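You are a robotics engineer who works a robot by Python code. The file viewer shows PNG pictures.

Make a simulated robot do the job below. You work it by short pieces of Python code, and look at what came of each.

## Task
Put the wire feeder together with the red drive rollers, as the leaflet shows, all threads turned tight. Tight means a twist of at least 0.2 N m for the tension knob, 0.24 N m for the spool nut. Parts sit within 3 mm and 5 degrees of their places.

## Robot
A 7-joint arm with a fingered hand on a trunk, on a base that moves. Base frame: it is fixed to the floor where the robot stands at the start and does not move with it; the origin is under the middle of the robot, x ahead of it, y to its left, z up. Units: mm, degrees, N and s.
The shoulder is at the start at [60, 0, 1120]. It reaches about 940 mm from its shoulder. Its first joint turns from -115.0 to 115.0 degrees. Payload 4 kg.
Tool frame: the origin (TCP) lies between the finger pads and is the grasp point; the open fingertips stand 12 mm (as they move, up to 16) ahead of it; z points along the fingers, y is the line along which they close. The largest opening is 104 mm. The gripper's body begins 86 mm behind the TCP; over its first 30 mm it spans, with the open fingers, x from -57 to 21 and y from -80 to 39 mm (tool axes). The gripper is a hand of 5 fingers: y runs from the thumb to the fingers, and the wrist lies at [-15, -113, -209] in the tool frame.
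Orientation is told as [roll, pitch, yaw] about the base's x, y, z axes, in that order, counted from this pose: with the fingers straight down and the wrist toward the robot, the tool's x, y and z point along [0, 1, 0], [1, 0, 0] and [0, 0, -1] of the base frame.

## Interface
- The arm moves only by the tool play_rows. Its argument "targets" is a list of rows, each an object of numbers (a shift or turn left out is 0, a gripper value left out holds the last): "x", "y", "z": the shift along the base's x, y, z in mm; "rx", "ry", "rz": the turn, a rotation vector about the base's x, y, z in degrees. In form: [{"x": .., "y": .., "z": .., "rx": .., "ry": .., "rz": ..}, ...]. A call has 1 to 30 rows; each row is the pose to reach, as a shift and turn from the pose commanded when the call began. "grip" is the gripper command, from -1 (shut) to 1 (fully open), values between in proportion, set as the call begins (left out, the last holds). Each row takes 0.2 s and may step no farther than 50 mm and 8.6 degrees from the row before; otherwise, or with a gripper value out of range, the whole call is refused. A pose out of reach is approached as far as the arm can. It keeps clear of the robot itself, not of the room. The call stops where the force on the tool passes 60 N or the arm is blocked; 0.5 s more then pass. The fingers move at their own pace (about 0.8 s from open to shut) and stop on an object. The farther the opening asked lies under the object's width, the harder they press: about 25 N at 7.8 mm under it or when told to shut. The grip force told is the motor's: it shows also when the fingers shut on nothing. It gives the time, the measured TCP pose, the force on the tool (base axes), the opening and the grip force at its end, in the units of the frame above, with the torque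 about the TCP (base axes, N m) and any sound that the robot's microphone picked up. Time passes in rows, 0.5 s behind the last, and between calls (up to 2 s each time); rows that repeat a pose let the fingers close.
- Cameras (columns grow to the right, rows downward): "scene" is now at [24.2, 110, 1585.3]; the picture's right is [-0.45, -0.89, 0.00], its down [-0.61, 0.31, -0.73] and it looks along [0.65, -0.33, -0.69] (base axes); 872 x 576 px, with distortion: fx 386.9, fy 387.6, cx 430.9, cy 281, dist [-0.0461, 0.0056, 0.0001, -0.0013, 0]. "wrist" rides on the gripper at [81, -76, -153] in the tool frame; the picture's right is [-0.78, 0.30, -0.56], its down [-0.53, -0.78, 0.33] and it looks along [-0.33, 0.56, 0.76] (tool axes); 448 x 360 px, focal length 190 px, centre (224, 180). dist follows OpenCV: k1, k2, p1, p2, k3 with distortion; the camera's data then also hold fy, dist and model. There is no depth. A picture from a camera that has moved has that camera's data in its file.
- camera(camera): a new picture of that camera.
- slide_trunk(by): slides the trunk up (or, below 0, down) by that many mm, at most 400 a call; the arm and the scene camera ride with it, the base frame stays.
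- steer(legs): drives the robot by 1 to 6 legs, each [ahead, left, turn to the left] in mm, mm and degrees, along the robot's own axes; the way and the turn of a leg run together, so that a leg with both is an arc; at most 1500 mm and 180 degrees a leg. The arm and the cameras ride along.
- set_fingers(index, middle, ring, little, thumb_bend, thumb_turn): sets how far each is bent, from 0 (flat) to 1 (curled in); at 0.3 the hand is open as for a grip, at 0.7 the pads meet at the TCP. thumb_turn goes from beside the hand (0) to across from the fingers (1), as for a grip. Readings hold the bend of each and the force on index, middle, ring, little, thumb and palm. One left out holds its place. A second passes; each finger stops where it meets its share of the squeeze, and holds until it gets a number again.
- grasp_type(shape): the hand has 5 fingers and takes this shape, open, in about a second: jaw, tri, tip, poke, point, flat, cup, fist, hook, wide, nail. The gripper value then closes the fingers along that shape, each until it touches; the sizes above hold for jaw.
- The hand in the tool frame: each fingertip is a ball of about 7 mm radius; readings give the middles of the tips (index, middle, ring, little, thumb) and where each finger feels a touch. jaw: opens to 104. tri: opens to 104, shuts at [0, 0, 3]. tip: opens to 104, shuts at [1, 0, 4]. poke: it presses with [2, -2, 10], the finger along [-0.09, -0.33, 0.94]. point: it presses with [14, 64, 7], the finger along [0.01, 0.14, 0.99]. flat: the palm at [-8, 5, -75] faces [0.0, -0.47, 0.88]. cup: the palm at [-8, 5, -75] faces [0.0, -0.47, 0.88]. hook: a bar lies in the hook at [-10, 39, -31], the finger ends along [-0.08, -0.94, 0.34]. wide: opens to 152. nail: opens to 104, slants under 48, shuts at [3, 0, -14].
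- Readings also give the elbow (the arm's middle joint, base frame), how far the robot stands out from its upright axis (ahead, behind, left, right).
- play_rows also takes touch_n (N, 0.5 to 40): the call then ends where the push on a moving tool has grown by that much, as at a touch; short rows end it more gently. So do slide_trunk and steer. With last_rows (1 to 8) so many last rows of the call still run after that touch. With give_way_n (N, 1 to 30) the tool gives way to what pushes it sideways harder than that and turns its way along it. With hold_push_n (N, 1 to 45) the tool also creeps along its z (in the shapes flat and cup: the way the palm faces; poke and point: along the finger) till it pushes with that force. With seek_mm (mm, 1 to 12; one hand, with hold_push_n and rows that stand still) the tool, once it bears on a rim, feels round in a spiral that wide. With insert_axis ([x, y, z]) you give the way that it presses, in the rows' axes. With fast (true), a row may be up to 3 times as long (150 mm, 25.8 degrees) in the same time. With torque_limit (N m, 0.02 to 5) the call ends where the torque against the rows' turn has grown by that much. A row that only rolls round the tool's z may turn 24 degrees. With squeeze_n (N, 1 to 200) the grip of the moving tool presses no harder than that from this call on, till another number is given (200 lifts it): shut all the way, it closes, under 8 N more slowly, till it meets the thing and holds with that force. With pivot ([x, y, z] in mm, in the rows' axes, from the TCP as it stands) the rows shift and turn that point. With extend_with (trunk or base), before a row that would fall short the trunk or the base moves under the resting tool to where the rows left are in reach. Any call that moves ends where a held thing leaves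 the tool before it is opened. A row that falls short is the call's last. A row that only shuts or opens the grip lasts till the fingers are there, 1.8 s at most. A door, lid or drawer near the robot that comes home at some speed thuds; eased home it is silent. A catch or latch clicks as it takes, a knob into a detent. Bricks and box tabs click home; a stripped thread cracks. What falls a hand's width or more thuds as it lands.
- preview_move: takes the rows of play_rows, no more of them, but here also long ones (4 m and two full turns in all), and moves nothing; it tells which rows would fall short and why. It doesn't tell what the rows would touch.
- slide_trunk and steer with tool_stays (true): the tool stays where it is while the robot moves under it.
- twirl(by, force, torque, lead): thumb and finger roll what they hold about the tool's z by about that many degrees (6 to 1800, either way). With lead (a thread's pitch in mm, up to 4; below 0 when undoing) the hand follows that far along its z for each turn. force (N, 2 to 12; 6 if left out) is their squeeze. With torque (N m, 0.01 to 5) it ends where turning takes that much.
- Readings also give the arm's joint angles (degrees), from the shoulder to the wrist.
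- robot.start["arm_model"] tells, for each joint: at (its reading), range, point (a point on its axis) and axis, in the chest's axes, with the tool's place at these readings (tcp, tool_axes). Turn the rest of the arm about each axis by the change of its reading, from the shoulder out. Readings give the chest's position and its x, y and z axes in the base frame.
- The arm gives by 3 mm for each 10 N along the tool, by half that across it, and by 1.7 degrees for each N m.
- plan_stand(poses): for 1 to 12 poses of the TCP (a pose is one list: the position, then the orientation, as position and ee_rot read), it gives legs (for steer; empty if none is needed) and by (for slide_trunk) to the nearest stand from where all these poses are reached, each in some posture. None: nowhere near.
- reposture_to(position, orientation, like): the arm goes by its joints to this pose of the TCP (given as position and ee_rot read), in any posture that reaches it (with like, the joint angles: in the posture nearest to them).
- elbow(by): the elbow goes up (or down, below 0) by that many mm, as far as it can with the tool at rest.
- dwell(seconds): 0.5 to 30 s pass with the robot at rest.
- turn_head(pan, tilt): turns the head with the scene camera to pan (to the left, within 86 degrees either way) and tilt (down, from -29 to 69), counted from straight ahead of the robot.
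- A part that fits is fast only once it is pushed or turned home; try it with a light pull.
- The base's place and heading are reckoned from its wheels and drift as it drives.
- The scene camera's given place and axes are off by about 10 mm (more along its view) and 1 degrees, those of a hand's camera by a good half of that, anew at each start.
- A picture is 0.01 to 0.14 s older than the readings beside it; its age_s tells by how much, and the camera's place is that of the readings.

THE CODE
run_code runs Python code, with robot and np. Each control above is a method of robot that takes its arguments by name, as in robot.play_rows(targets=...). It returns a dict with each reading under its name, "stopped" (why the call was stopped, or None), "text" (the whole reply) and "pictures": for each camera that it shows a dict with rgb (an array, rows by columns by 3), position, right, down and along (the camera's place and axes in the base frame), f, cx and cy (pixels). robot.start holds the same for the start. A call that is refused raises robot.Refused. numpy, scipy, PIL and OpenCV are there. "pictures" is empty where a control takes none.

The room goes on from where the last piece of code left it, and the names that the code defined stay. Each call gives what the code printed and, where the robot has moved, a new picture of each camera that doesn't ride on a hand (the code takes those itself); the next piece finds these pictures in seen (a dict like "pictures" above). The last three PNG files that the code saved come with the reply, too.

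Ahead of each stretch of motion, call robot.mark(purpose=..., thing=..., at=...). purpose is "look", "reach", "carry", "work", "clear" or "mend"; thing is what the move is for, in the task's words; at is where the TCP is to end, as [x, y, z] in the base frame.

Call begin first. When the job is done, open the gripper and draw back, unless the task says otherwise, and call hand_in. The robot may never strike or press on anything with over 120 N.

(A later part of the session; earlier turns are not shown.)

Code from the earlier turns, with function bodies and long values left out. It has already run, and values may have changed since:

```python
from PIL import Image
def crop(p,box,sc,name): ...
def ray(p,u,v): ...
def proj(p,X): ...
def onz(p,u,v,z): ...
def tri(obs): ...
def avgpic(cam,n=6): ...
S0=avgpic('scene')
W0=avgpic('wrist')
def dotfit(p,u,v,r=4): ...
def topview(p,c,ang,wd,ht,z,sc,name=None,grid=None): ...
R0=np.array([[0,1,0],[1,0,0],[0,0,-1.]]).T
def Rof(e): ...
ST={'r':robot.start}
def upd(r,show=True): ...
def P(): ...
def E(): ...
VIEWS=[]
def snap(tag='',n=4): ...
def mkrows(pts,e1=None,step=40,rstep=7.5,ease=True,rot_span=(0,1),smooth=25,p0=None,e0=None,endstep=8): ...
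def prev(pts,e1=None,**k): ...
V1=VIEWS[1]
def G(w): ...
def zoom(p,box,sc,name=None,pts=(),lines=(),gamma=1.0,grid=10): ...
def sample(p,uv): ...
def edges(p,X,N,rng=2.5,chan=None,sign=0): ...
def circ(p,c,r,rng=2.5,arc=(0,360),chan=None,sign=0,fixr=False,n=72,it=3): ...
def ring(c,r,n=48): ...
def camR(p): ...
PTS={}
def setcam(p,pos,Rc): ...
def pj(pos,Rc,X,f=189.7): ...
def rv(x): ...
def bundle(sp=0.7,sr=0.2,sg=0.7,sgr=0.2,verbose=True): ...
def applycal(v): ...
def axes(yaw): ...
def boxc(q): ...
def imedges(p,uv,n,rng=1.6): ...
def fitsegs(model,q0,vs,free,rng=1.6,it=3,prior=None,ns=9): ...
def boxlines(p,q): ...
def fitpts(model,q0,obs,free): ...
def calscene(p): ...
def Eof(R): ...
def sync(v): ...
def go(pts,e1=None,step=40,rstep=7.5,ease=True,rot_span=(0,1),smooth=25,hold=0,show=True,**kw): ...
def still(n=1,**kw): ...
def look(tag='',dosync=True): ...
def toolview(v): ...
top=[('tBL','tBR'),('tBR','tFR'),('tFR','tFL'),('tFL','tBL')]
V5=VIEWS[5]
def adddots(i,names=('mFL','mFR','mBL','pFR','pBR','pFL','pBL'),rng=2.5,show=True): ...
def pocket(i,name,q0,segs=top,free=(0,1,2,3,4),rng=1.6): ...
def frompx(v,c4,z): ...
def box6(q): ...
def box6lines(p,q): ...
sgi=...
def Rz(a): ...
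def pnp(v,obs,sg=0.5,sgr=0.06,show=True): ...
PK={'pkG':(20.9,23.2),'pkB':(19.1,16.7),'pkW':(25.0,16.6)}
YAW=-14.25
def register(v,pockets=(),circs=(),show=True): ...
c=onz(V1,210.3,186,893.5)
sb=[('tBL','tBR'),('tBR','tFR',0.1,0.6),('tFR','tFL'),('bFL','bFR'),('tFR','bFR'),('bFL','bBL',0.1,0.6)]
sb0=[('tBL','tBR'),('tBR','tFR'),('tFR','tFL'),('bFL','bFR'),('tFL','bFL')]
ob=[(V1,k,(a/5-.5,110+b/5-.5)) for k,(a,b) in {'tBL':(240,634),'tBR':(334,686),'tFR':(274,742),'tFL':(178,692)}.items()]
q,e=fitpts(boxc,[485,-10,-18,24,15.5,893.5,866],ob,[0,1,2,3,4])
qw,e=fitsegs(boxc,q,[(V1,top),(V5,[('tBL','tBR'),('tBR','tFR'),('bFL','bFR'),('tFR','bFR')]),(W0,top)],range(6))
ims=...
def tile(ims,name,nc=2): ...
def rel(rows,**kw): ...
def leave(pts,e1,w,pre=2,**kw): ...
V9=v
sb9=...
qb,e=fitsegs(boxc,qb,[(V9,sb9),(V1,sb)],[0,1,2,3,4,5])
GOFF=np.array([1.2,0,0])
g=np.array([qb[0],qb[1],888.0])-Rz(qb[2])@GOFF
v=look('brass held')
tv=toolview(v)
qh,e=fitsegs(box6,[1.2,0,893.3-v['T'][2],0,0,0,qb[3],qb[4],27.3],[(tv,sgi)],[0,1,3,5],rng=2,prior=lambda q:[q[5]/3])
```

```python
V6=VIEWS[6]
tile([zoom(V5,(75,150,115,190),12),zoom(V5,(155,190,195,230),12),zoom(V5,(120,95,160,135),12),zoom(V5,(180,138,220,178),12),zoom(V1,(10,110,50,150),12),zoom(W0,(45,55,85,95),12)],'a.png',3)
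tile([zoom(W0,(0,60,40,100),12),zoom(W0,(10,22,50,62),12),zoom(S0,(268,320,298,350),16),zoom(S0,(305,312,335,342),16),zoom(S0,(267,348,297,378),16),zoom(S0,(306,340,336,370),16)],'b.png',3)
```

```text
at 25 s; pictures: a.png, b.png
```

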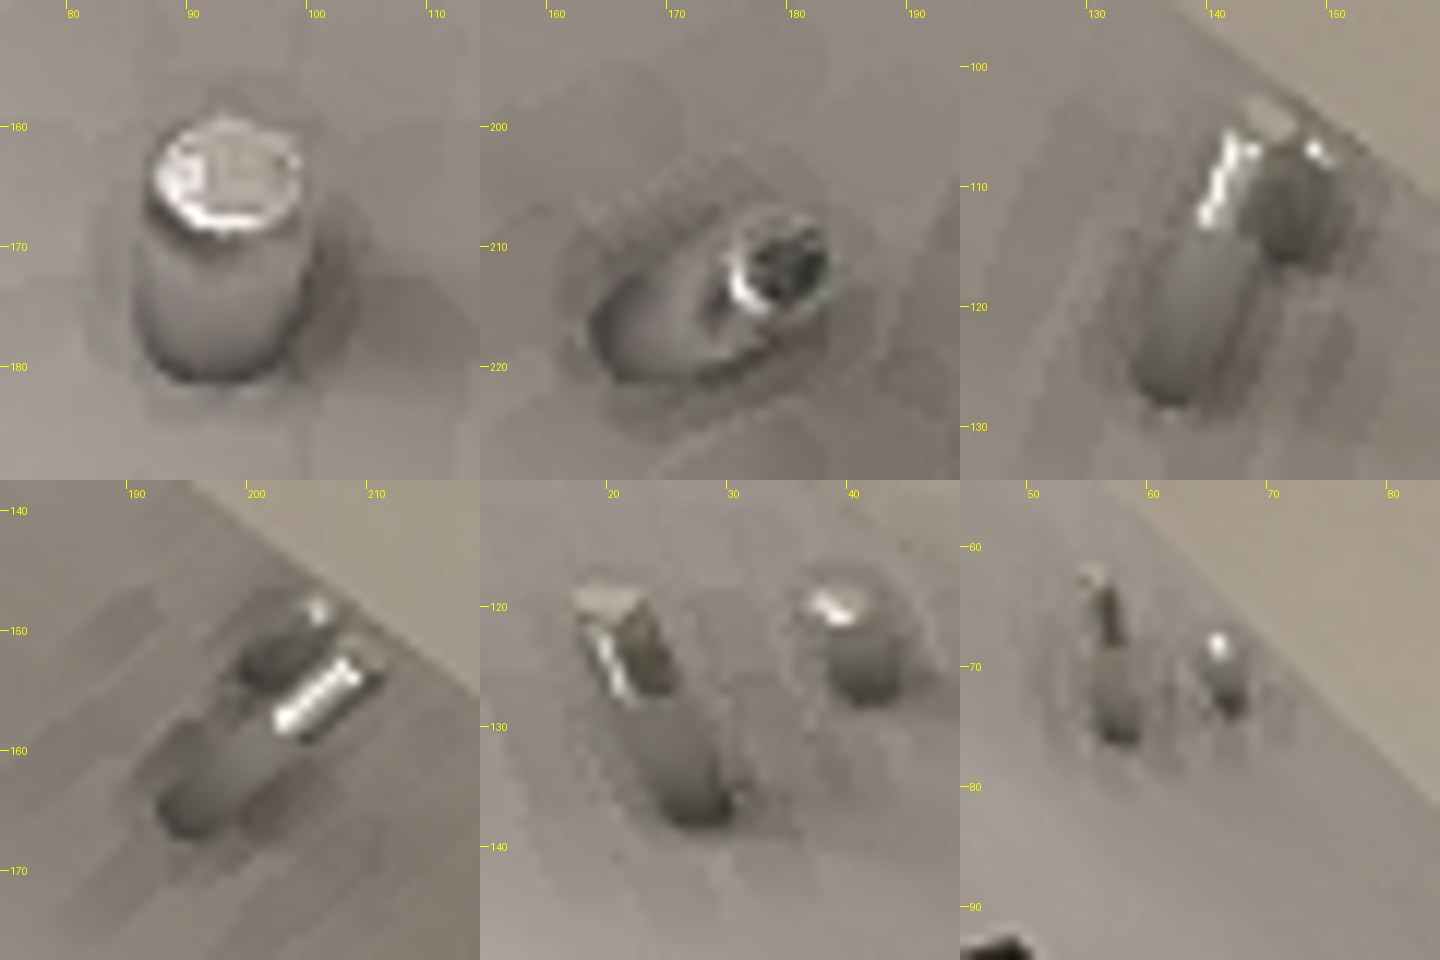

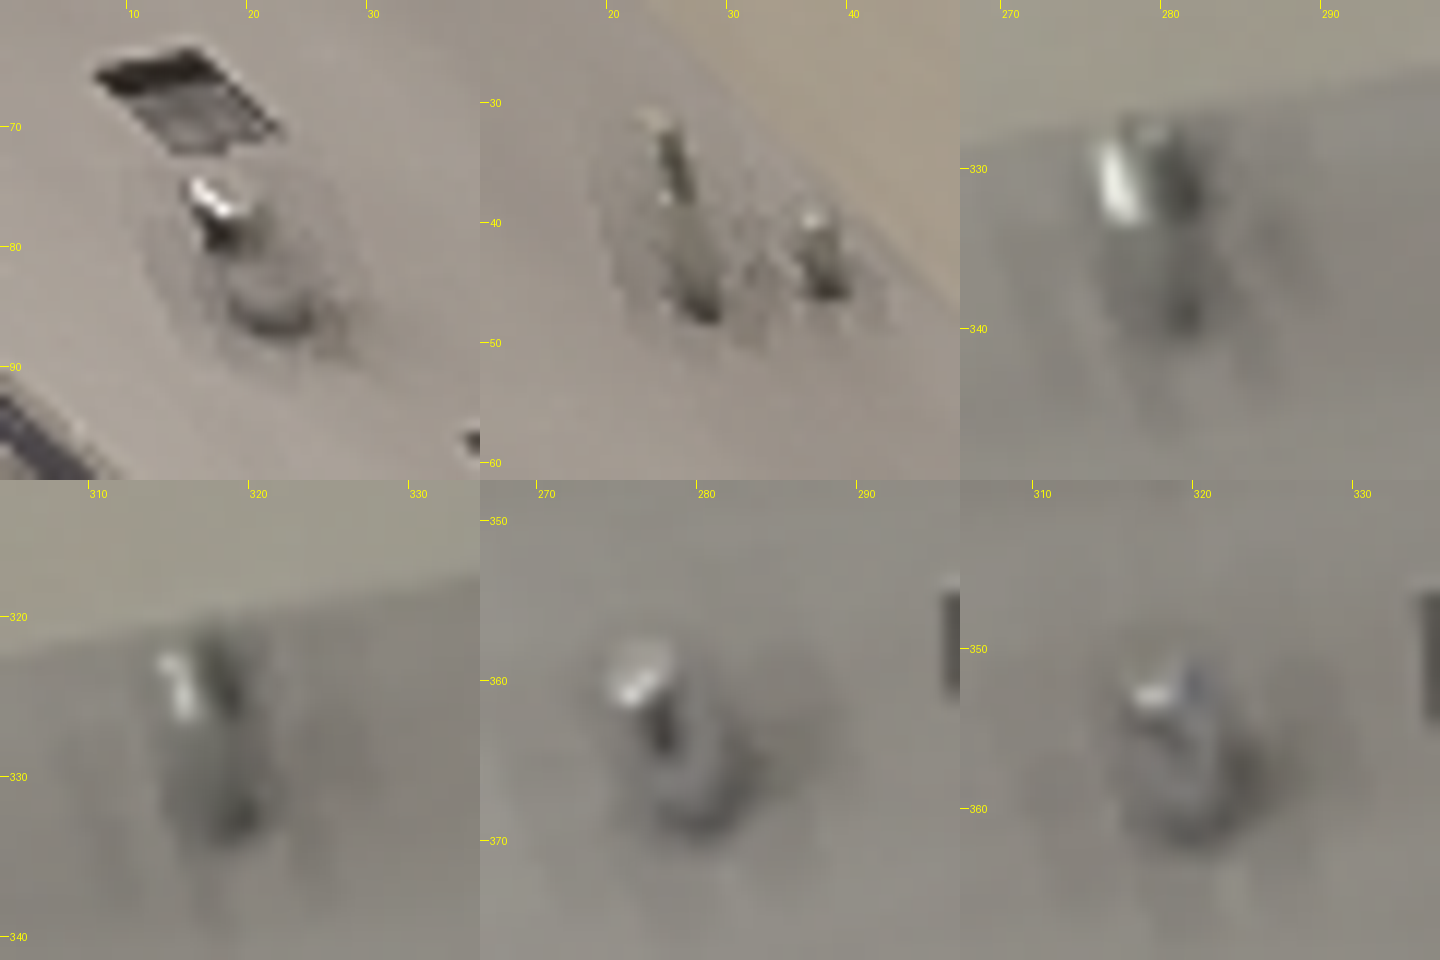

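```python
f_,l_=axes(YAW)
def B(X): 
    X=np.array(X,float)-PTS['pkB']; return np.array([X@f_,X@l_,X[2]])
def fromB(a,b,h=0): return PTS['pkB']+a*f_+b*l_+[0,0,h]
T={'shL':[(V5,93.4,163.8),(S0,276.6,359.3)],'shR':[(V5,179.5,211.3),(W0,17.7,75.7),(V6,193,206.5)],
'stL':[(V5,145,104.5),(W0,24.3,31.3),(S0,277.2,328)],'stR':[(V5,209,151.8),(V1,20.2,119.3),(W0,55.6,62.6)],
'pvL':[(V5,149,106.5),(W0,37.2,39.2)],'pvR':[(V5,205.7,147.7),(V1,39.3,119.3),(W0,66,67.5)]}
for k,o in T.items():
    X,e=tri(o); print(k,X,B(X),e)
for k in ['pkG','pkW','pFR','pBR','pFL','pBL']: print(k,B(PTS[k]))
for k,uv in {'shL':(93,175),'shR':(168.5,216),'stL':(137,125.5),'stR':(195.3,164.5),'pvL':(146.5,113.5),'pvR':(202,153)}.items(): print(k,'base',B(onz(V5,*uv,PTS['pkB'][2])))
print('spool post',B(onz(S0,155+305/6-.5,305+375/6-.5,908.3)))
```

```text
shL [561.2 159.7 937.9] [-18.2  40.2  29.6] [0.2, 0.2]
shR [541.   80.2 941.2] [-18.3 -41.8  32.9] [2.5, 2.3, 3.7]
stL [633.5 141.2 947.2] [56.4 40.  38.8] [0.4, 0.5, 0.6]
stR [614.6  64.8 946. ] [ 56.9 -38.7  37.7] [0.0, 0.4, 0.4]
pvL [655.3 137.1 923.1] [78.6 41.4 14.8] [0.4, 0.4]
pvR [635.4  59.7 924.2] [ 78.3 -38.5  15.9] [0.3, 0.4, 0.5]
pkG [  0.2 -80.9   0. ]
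pkW [-0.2 82.6  0. ]
pFR [-45.6 -95.6   1.4]
pBR [ 86.3 -95.    1.4]
pFL [-46.6 241.    1.4]
pBL [ 85.6 241.9   1.4]
shL base [-16.6  40.5   0. ]
shR base [-16.9 -39.5   0. ]
stL base [57.2 40.2  0. ]
stR base [ 58.3 -39.9   0. ]
pvL base [79.6 41.1  0. ]
pvR base [ 80.2 -40.9   0. ]
spool post [ 18.3 191.   -0. ]
at 25 s; pictures: none, as the robot has not moved
```

```python
sync(VIEWS[10])
off=box6(qh)['b']; yw=YAW-qh[5]
tgt=PTS['pkB']-Rz(yw)@off
robot.mark(purpose='carry',thing='brass wire guide',at=list(tgt-[0,0,6]))
p=ST['C']
r=go([[p[0],p[1],960],[585,40,985],tgt+[0,0,45],tgt+[0,0,14]],[0,0,yw],rot_span=(0.15,0.85),squeeze_n=14)
v=look('brass over pocket'); register(v,['pkW'])
tv=toolview(v)
qh,e=fitsegs(box6,qh,[(tv,sgi)],[0,1,3,5],rng=2,prior=lambda q:[(q[5]-6)/6]); print(qh,e,box6(qh)['b'])
def pkl(v,k): return [boxlines(v,[*PTS[k][:2],YAW,*PK[k],PTS[k][2],900])[0][:5]]
zoom(v,(0,0,448,360),3,'a.png',grid=0)
tile([zoom(v,(190,190,245,240),12),zoom(v,(190,190,245,240),12,lines=box6lines(tv,qh)+pkl(v,'pkB'))],'b.png')
```

```text
t 29.4 pos [567.9, 118.4, 942.9] rot [0.2, 0.0, -22.8] F [0.2, 0.3, -0.2] T [-0.01, -0.01, -0.01] w 8.0 gf 14.4 ff [13.7, 0.0, 0.0, 0.0, 13.4, 0.0] stop None
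   >> touch: [[1.2, 9.2, 3.4], -, -, -, [1.9, -7.3, 3.2]] | joints allow a turn about the tool's z of: [150.0, -230.0]
view 11 brass over pocket T [567.64 118.32 942.79] E [  0.23  -0.08 -22.82] cmd [566.46 116.27 943.62] [  0.     0.   -22.72] read-cam [0.52 0.15 0.22] tips [[0.3, 12.9, 3.1], [2.9, -12.2, 2.6]]
  using ['mFL', 'pFR', 'pkW']
  pnp T [566.62 117.95 942.24] E [  0.25  -0.11 -22.86] T-cmd [ 0.16  1.68 -1.38] res [-0.1, 0.1, -0.1, -0.0, 0.2, 0.3]
[ 1.5  1.3  6.   2.8  0.  -1.  16.9 15.4 27.3] 0.24751605276173394 [  1.5   2.6 -21.3]
at 29 s; pictures: scene, a.png, b.png
```

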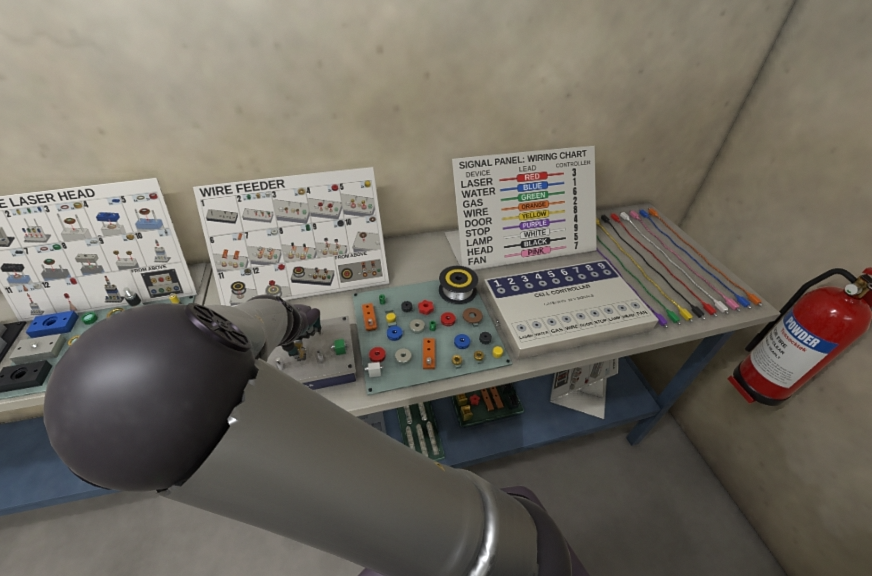

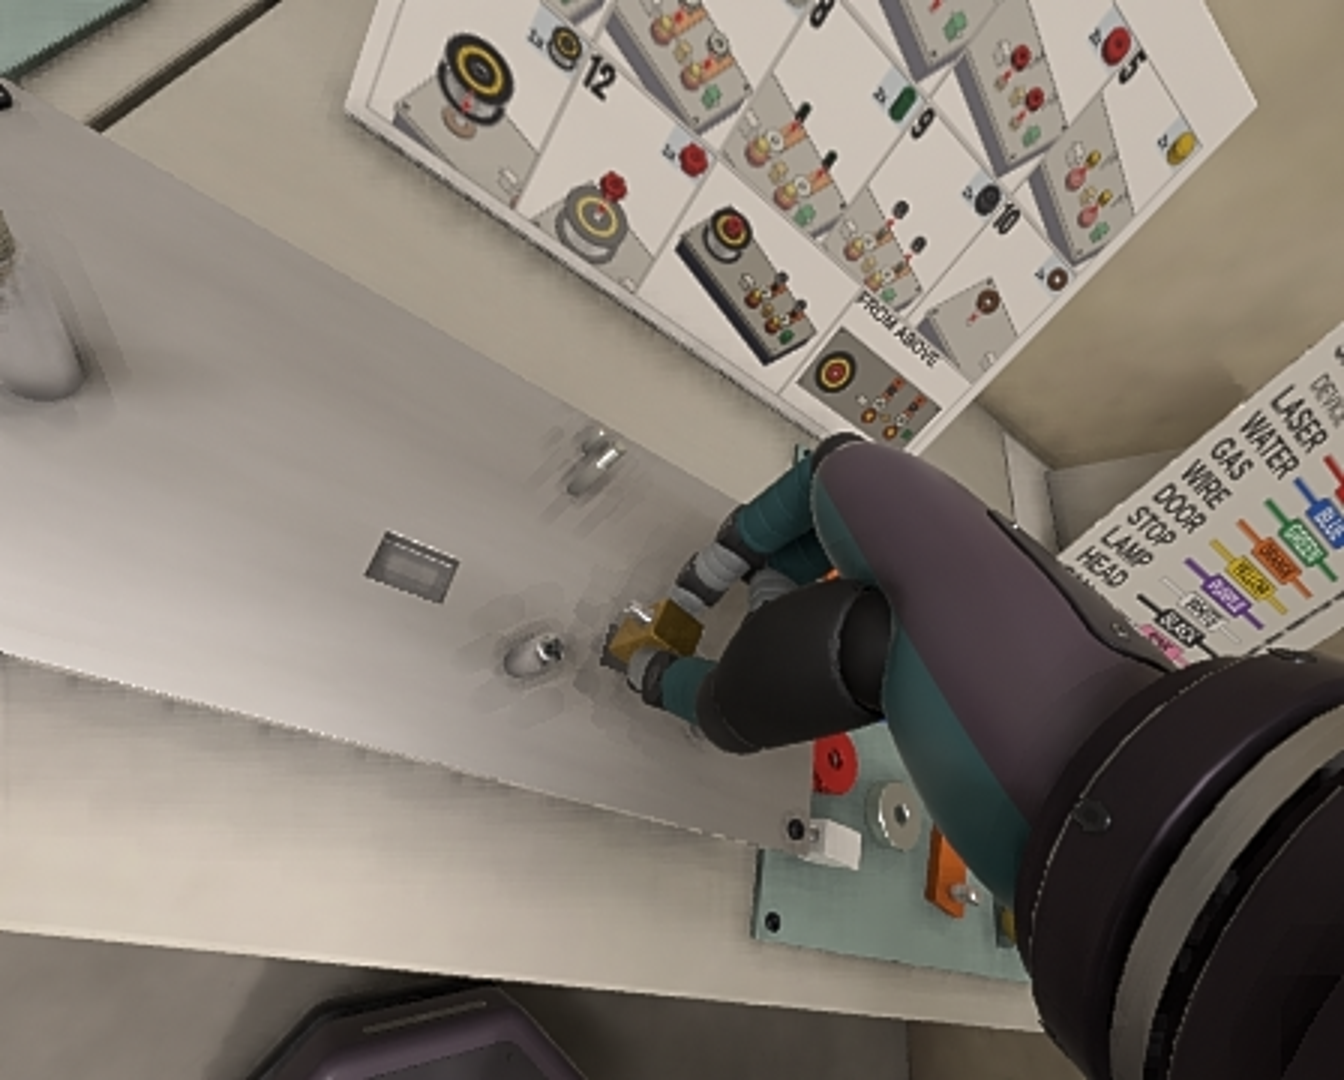

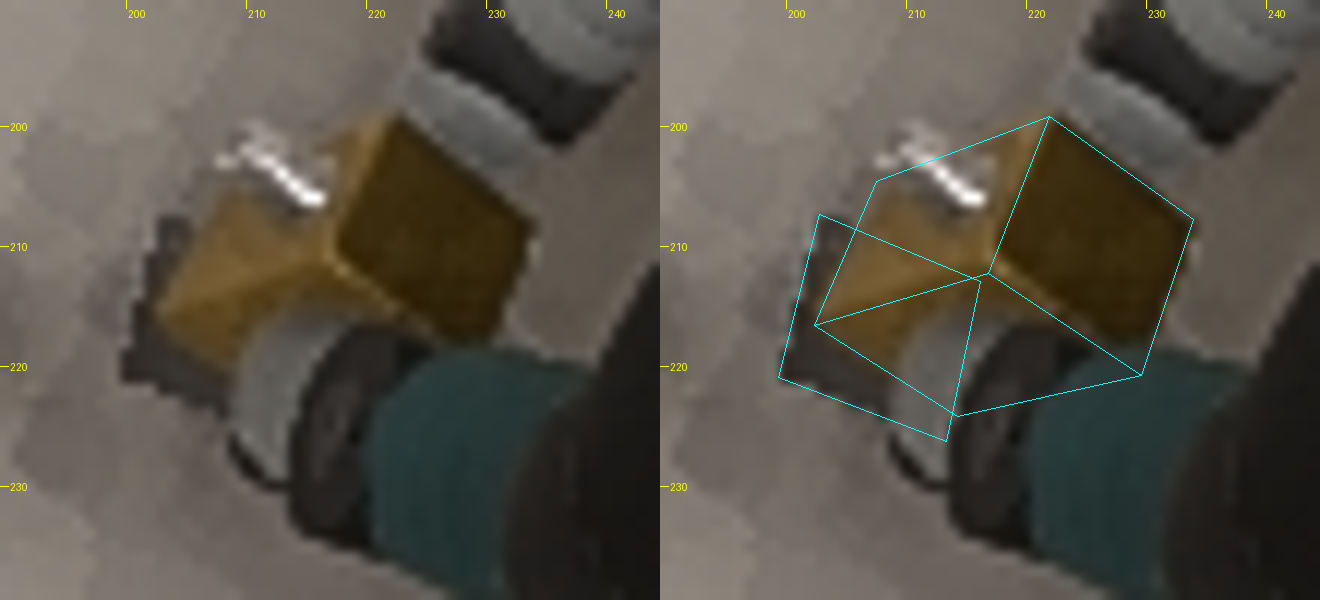

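```python
sgi2=[('tBL','tBR'),('tBR','tFR',0.1,0.7),('tFL','tBL',0.1,0.9),('bFL','bBL',0.1,0.75),('bFL','bFR',0.05,0.4),('tFL','tFR',0.1,0.45)]
q0=qh.copy(); q0[6]=17.5;q0[7]=15.5
qh,e=fitsegs(box6,q0,[(tv,sgi2)],[0,1,3,5,6],rng=1.5); print(qh,e,box6(qh)['b'])
sync(v)
off=box6(qh)['b']; yw=YAW-qh[5]
Rw=Rz(yw)@rv([-qh[3]*0.7,0,0]); e1=Eof(Rw@R0)
tgt=PTS['pkB']-Rw@off; print(tgt,e1)
r=go(tgt+[0,0,3],e1,step=6,rstep=4)
v=look('brass 3 above'); register(v,['pkW'])
tv=toolview(v)
qh,e=fitsegs(box6,qh,[(tv,sgi2)],[0,1,3,5],rng=1.5); print(qh,e,box6(qh)['b'])
def inworld(v,x): return v['T']+v['R']@R0.T@np.array(x)
print('foot-pocket',inworld(v,box6(qh)['b'])-PTS['pkB'])
tile([zoom(v,(190,190,245,240),12),zoom(v,(190,190,245,240),12,lines=box6lines(tv,qh)+pkl(v,'pkB'))],'b.png')
```

```text
[ 1.7  1.2  6.   2.5  0.  -4.4 17.4 15.5 27.3] 0.17850168264794955 [  1.7   2.4 -21.3]
[567.  114.8 929.7] [-1.7  0.  -9.9]
t 31.0 pos [566.6, 113.8, 934.8] rot [-1.8, 0.4, -10.2] F [0.0, -0.6, -1.2] T [-0.01, 0.02, 0.02] w 8.6 gf 13.7 ff [13.9, 0.0, 0.0, 0.0, 13.8, 0.0] stop None
   >> touch: [[0.9, 9.1, 3.6], -, -, -, [1.6, -6.5, 2.6]] | joints allow a turn about the tool's z of: [170.0, -220.0]
view 12 brass 3 above T [567.02 114.54 933.78] E [ -1.73   0.34 -10.11] cmd [566.96 114.84 932.69] [-1.73  0.   -9.9 ] read-cam [-0.83 -1.47  2.03] tips [[1.9, 12.9, 3.7], [1.4, -10.9, 3.5]]
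  using ['mFL', 'pFR', 'pkW']
  pnp T [566.15 113.9  933.24] E [ -1.75   0.33 -10.1 ] T-cmd [-0.81 -0.94  0.55] res [0.0, 0.1, 0.0, 0.1, 0.5, 0.5]
[ 1.7  0.4  6.   2.   0.  -0.4 17.4 15.5 27.3] 0.17165328277059272 [  1.7   1.4 -21.3]
foot-pocket [-1.2 -1.9  3.6]
at 31 s; pictures: scene, b.png
```

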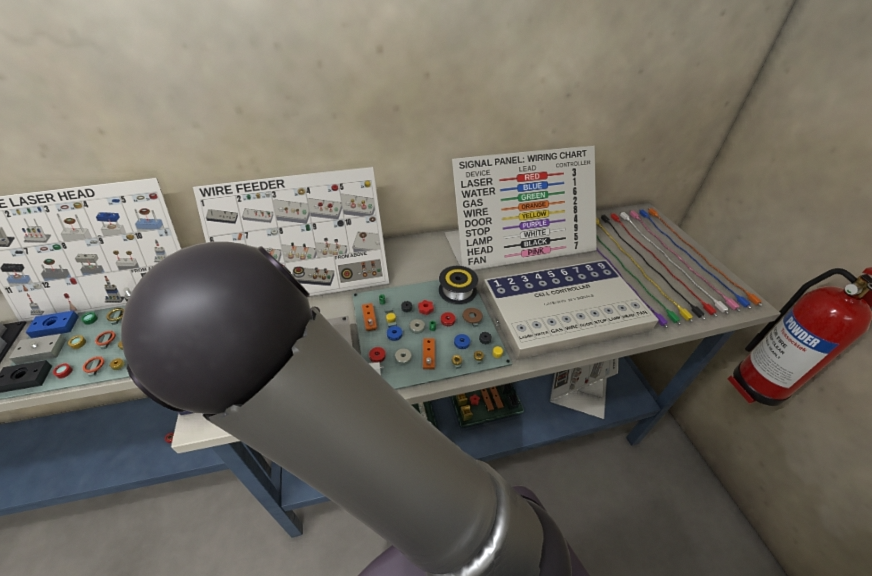

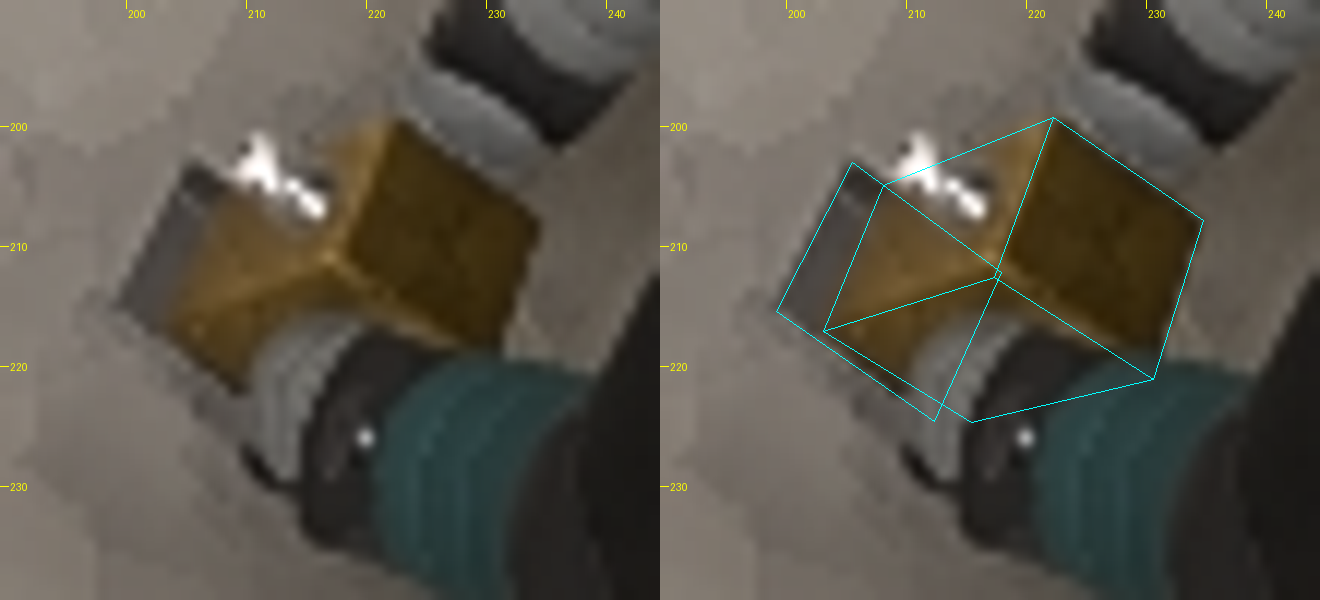

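```python
sync(v); p=ST['C']
robot.mark(purpose='work',thing='brass wire guide',at=[p[0]+1.3,p[1]+2,923.6])
r=go([[p[0]+1.3,p[1]+2.0,932],[p[0]+1.3,p[1]+2.0,918]],[-1.5,0,-12.6],rot_span=(0,0.2),step=3,ease=False,smooth=1,touch_n=8)
v=look('brass in?'); register(v,['pkW'])
tv=toolview(v)
print('foot-pocket',inworld(v,box6(qh)['b'])-PTS['pkB'])
tile([zoom(v,(190,190,245,240),12),zoom(v,(190,190,245,240),12,lines=box6lines(tv,qh)+pkl(v,'pkB'))],'b.png')
```

```text
t 33.0 pos [569.3, 116.1, 925.6] rot [-1.6, 0.1, -12.5] F [0.1, 2.1, 1.6] T [0.02, -0.02, 0.0] w 8.7 gf 13.6 ff [13.6, 0.0, 0.0, 0.1, 14.4, 0.0] stop stopped in row 6: the force on the tool changed by as much as was asked; the commanded pose now lies on the row's line, as far along as the tool got
   >> touch: [[0.5, 7.6, 4.4], -, -, -, [0.6, -8.3, 2.9]] | joints allow a turn about the tool's z of: [170.0, -220.0] | stopped in row 6: the force on the tool changed by as much as was asked; the commanded pose now lies on the row's line, as far along as the tool got
view 13 brass in? T [568.44 116.29 924.3 ] E [ -1.51  -0.01 -12.47] cmd [569.3 116.1 925.6] [ -1.6   0.1 -12.5] read-cam [ 1.73 -0.39  2.6 ] tips [[1.2, 11.9, 3.6], [0.8, -13.5, 2.6]]
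  using ['mFL', 'pFR', 'pkW']
  pnp T [567.85 115.3  923.67] E [ -1.49  -0.11 -12.48] T-cmd [-1.45 -0.8  -1.93] res [-0.0, 0.0, 0.0, 0.1, 0.4, 0.1]
foot-pocket [ 0.7 -0.5 -6. ]
at 33 s; pictures: scene, b.png
```

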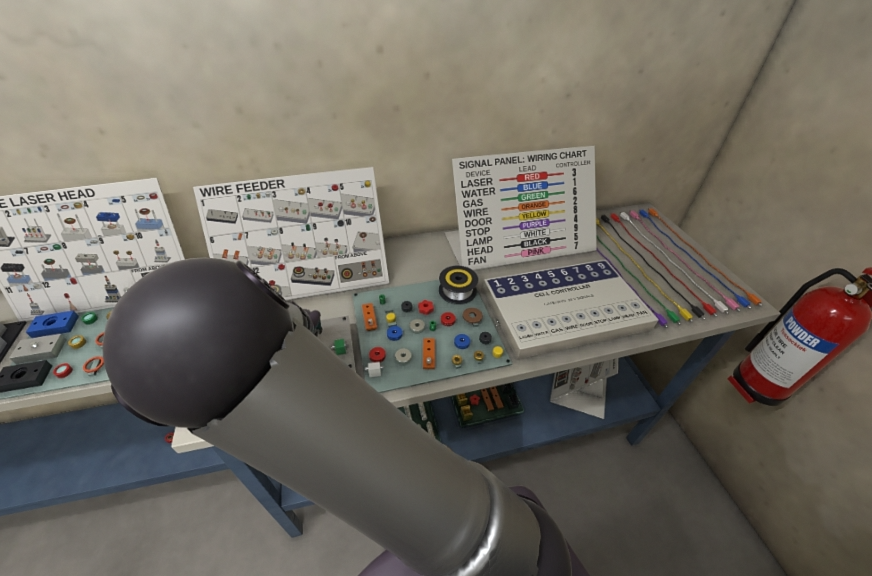

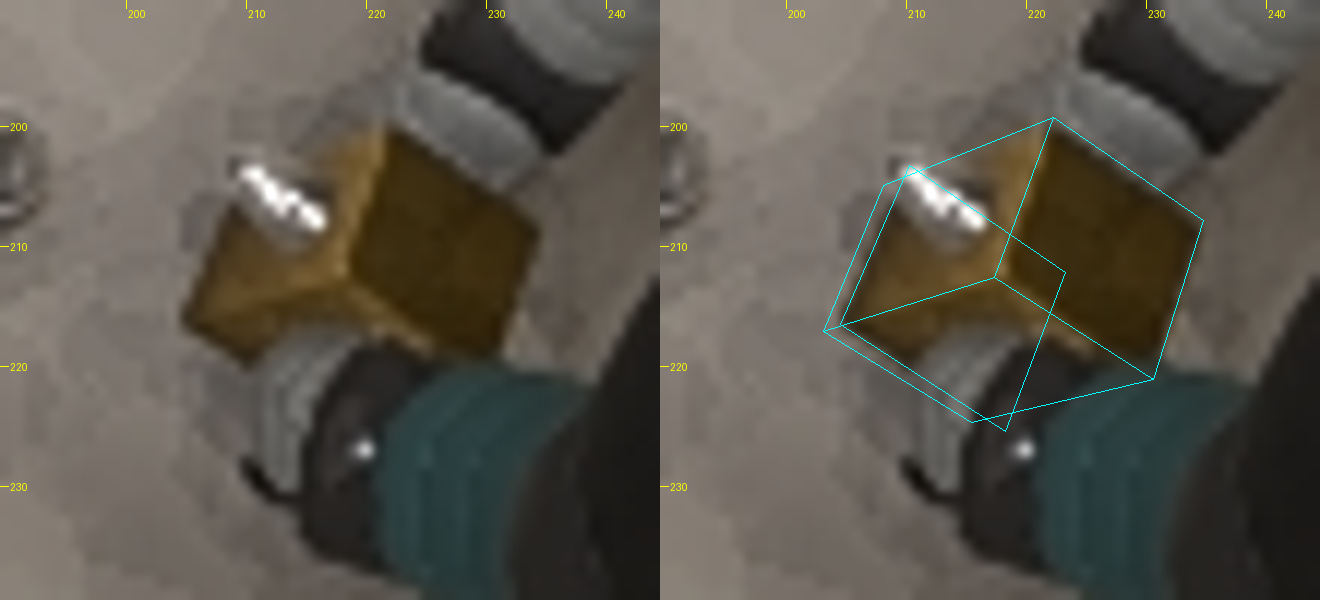

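```python
sync(v); p=ST['C']
g=np.array([qw[0],qw[1],888.0])-Rz(qw[2])@GOFF
robot.mark(purpose='reach',thing='white wire guide',at=list(g))
r=leave([[p[0],p[1],978],g+[5,5,75],g+[0,0,25],g],[0,0,qw[2]],34,rot_span=(0.2,0.8),step=35)
v=look('at white'); register(v,circs=[('grey1',17.6)])
tv=toolview(v); print('part in tool',(np.array([qw[0],qw[1],893.3])-v['T'])@v['R']@R0.T)
zoom(v,(0,0,448,360),3,'a.png',grid=0)
tile([zoom(v,(190,185,250,245),11),zoom(v,(190,185,250,245),11,lines=boxlines(v,qw))],'b.png')
```

```text
t 36.8 pos [489.8, -10.6, 890.0] rot [-0.4, 0.1, -19.2] F [0.3, 0.2, -1.2] T [0.02, -0.02, -0.03] w 31.3 gf 0.1 ff [0.0, 0.0, 0.1, 0.0, 0.1, 0.0] stop None
   >> joints allow a turn about the tool's z of: [200.0, -40.0]
view 14 at white T [489.12 -10.94 889.12] E [ -0.33   0.09 -19.24] cmd [489.98 -11.25 888.  ] [  0.     0.   -19.21] read-cam [1.37 0.67 1.75] tips [[0.0, 23.8, 4.0], [-0.1, -25.6, 2.9]]
  using ['mFL', 'pFR']
  pnp T [489.2  -11.56 888.77] E [ -0.29   0.06 -19.26] T-cmd [-0.78 -0.3   0.77] res [0.0, -0.1, 0.1, -0.0]
part in tool [1.8 0.5 4.5]
at 37 s; pictures: scene, a.png, b.png
```

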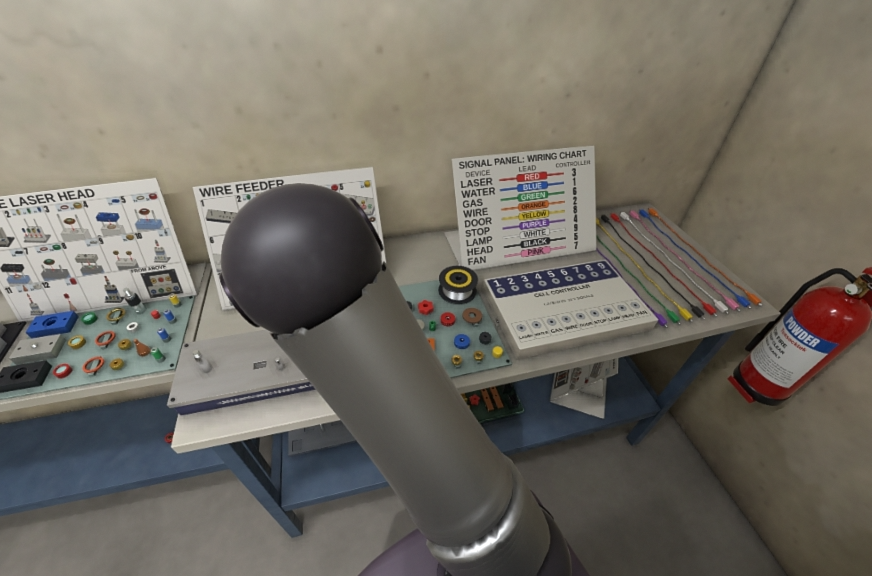

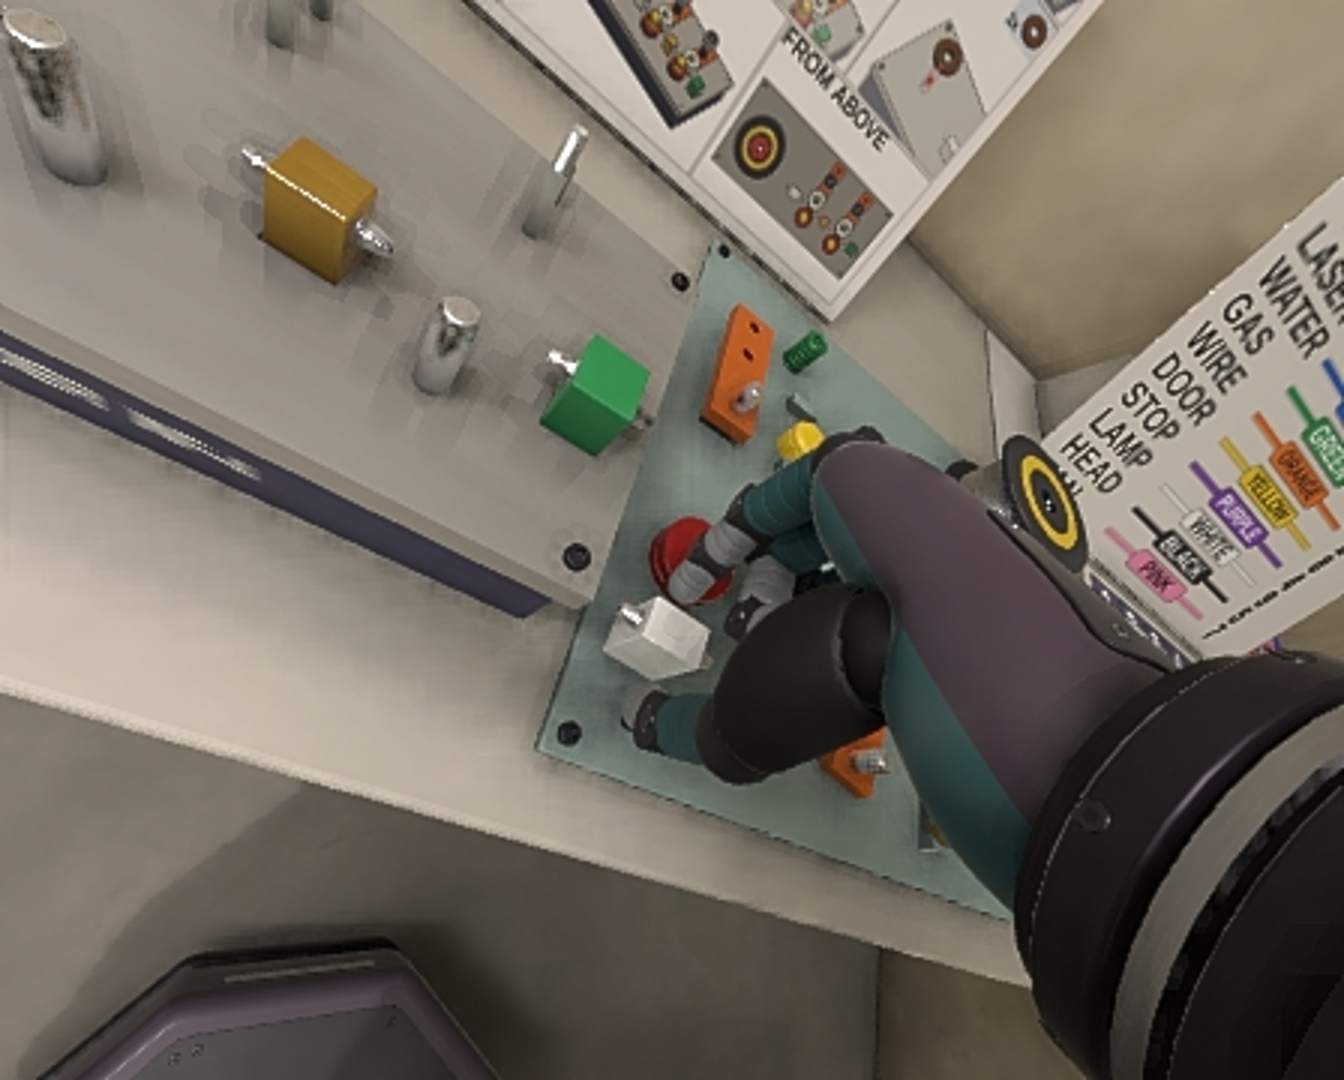

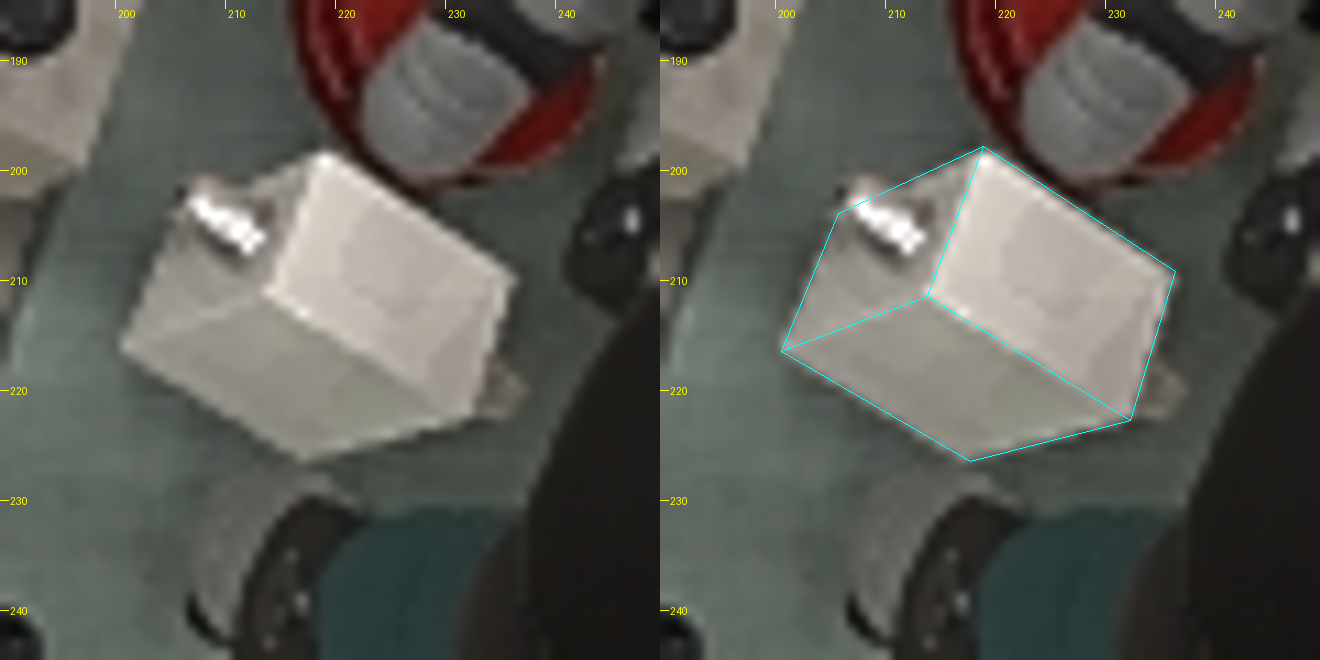

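```python
V14=v; sync(v)
r=still(1,grip=-1,squeeze_n=12)
off=np.array([1.5,0.5,866-v['T'][2]]); tgt=PTS['pkW']-Rz(YAW)@off
robot.mark(purpose='carry',thing='white wire guide',at=list(tgt-[0,0,6]))
p=ST['C']
r=go([[p[0],p[1],975],tgt+[-25,-60,58],tgt+[0,0,35],tgt+[0,0,5]],[0,0,YAW],rot_span=(0.15,0.85),step=35)
v=look('white over pocket'); register(v)
tv=toolview(v)
qh,e=fitsegs(box6,[1.6,0.5,893.3-V14['T'][2],0,0,0,23.6,15.6,27.3],[(tv,sgi2)],[0,1,3,5],rng=2); print(qh,e,box6(qh)['b'])
zoom(v,(0,0,448,360),3,'a.png',grid=0)
print('foot-pocket',inworld(v,box6(qh)['b'])-PTS['pkW'])
tile([zoom(v,(190,190,245,240),12),zoom(v,(190,190,245,240),12,lines=box6lines(tv,qh)+pkl(v,'pkW'))],'b.png')
```

```text
t 38.5 pos [490.1, -10.7, 890.0] rot [-0.4, 0.1, -19.2] F [0.5, -0.3, -0.4] T [0.01, 0.02, 0.01] w 10.6 gf 11.8 ff [11.8, 0.0, 0.0, 0.1, 11.9, 0.0] stop None
   >> mean force: [-0.12, -0.22, 0.44] | touch: [[1.2, 6.8, 4.2], -, -, -, [0.4, -9.1, 2.7]] | joints allow a turn about the tool's z of: [200.0, -40.0]
t 41.8 pos [589.8, 196.1, 934.8] rot [0.2, 0.1, -14.3] F [0.3, -0.3, 0.3] T [0.01, 0.01, 0.01] w 10.7 gf 12.3 ff [11.6, 0.0, 0.0, 0.1, 11.7, 0.1] stop None
   >> touch: [[0.8, 7.3, 3.9], -, -, -, [0.0, -8.9, 3.1]] | joints allow a turn about the tool's z of: [140.0, -210.0]
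view 15 white over pocket T [588.98 196.53 933.89] E [  0.25   0.04 -14.27] cmd [587.54 196.2  936.09] [  0.     0.   -14.25] read-cam [ 1.65 -0.85  1.81] tips [[0.7, 11.1, 4.0], [0.4, -14.0, 2.6]]
  using ['mFL', 'pFL', 'pBL']
  pnp T [588.1  196.8  934.38] E [  0.25  -0.01 -14.27] T-cmd [ 0.56  0.6  -1.71] res [0.3, 0.3, -0.0, 0.0, 0.1, -0.3]
[ 1.3  0.1  4.5  0.4  0.   2.  23.6 15.6 27.3] 0.18741616372100295 [  1.3   0.3 -22.8]
foot-pocket [0.4 0.6 3.3]
at 42 s; pictures: scene, a.png, b.png
```

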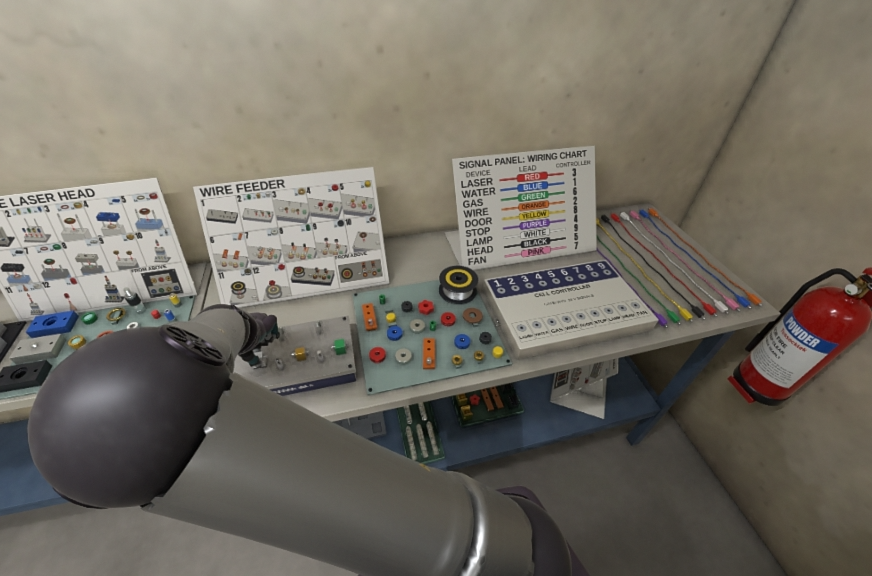

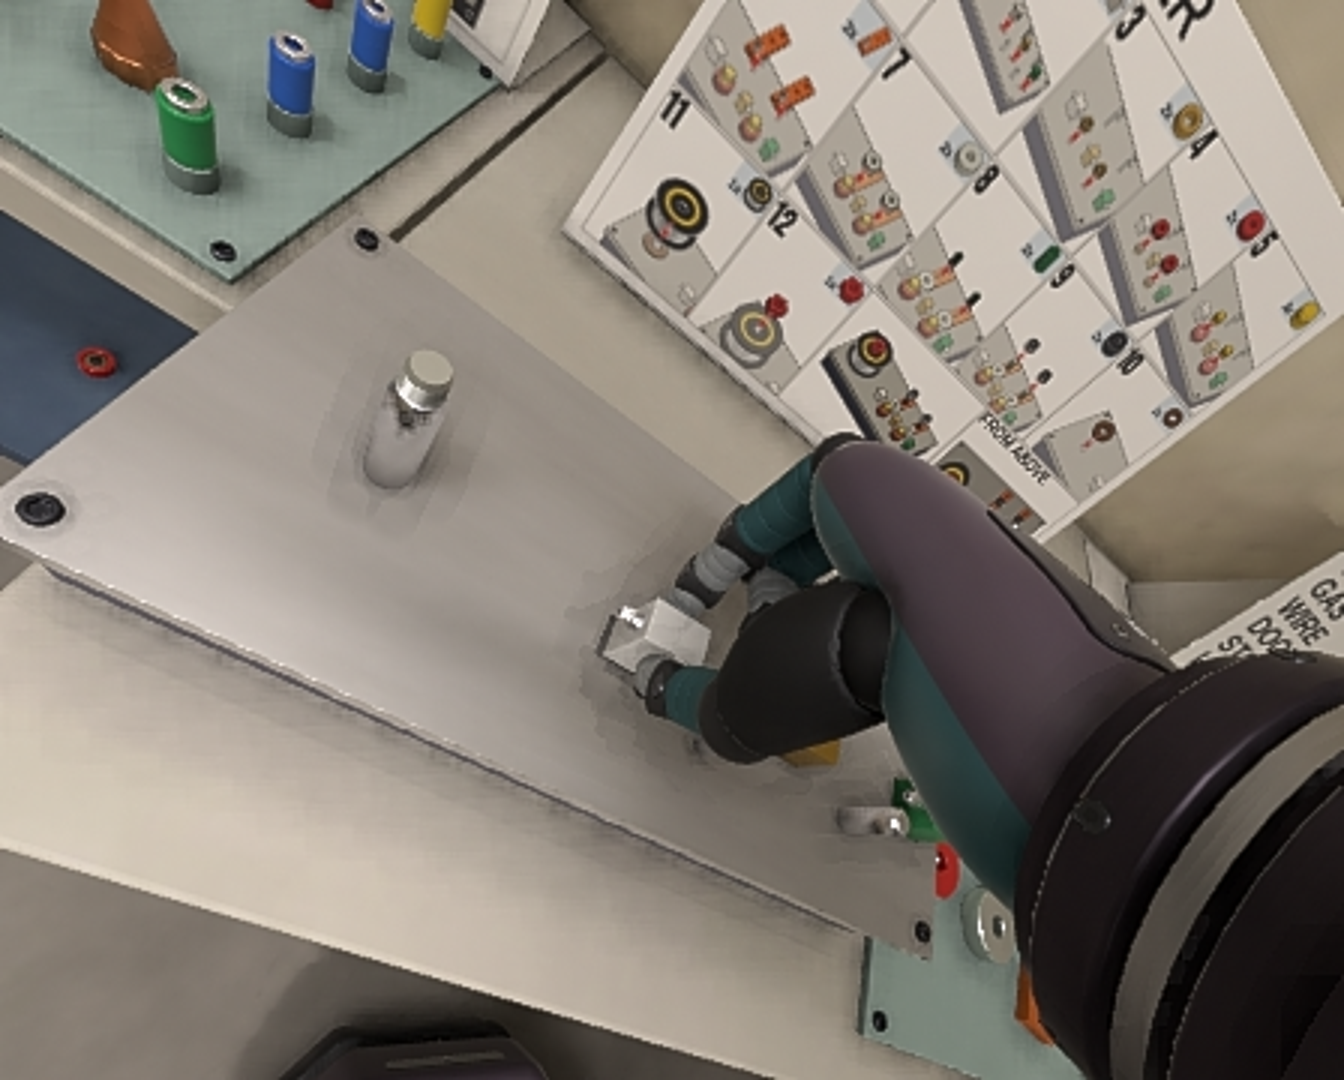

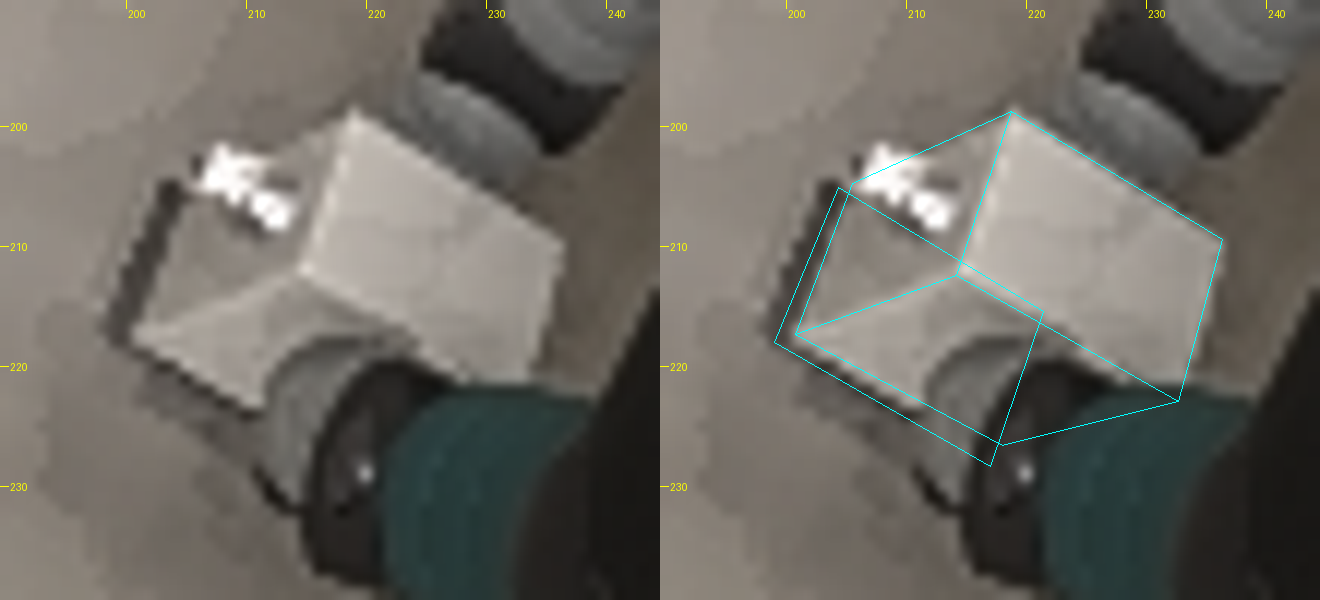

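```python
V15=v; sync(v); p=ST['C']
robot.mark(purpose='work',thing='white wire guide',at=[p[0],p[1],925])
r=go([[p[0]-.2,p[1]+.4,932.5],[p[0]-.2,p[1]+.4,919]],[0,0,YAW-1.3],rot_span=(0,0.2),step=3,ease=False,smooth=1,touch_n=8)
v=look('white in?'); register(v)
tv=toolview(v)
print('foot-pocket',inworld(v,box6(qh)['b'])-PTS['pkW'])
tile([zoom(v,(190,190,245,240),12),zoom(v,(190,190,245,240),12,lines=box6lines(tv,qh)+pkl(v,'pkW'))],'b.png')
```

```text
t 43.3 pos [589.5, 195.6, 931.5] rot [-0.3, -0.1, -15.4] F [0.4, 0.9, 2.3] T [0.01, 0.05, 0.02] w 11.4 gf 11.9 ff [11.8, 0.0, 0.0, 0.0, 12.3, 0.0] stop stopped in row 5: the force on the tool changed by as much as was asked; the commanded pose now lies on the row's line, as far along as the tool got
   >> touch: [[0.5, 8.2, 3.9], -, -, -, [-0.3, -7.3, 2.7]] | joints allow a turn about the tool's z of: [140.0, -210.0] | stopped in row 5: the force on the tool changed by as much as was asked; the commanded pose now lies on the row's line, as far along as the tool got
view 16 white in? T [588.64 196.11 930.9 ] E [ -0.24  -0.12 -15.41] cmd [589.5 195.6 931.5] [ -0.3  -0.1 -15.4] read-cam [ 1.72 -1.01  1.2 ] tips [[1.1, 12.2, 3.4], [0.1, -13.4, 3.1]]
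  using ['mFL', 'pFL', 'pBL']
  pnp T [588.4  196.86 930.4 ] E [ -0.19  -0.15 -15.41] T-cmd [-1.1   1.26 -1.1 ] res [-0.0, 0.1, 0.1, -0.0, -0.2, -0.1]
foot-pocket [ 0.7  0.4 -0.7]
at 43 s; pictures: scene, b.png
```

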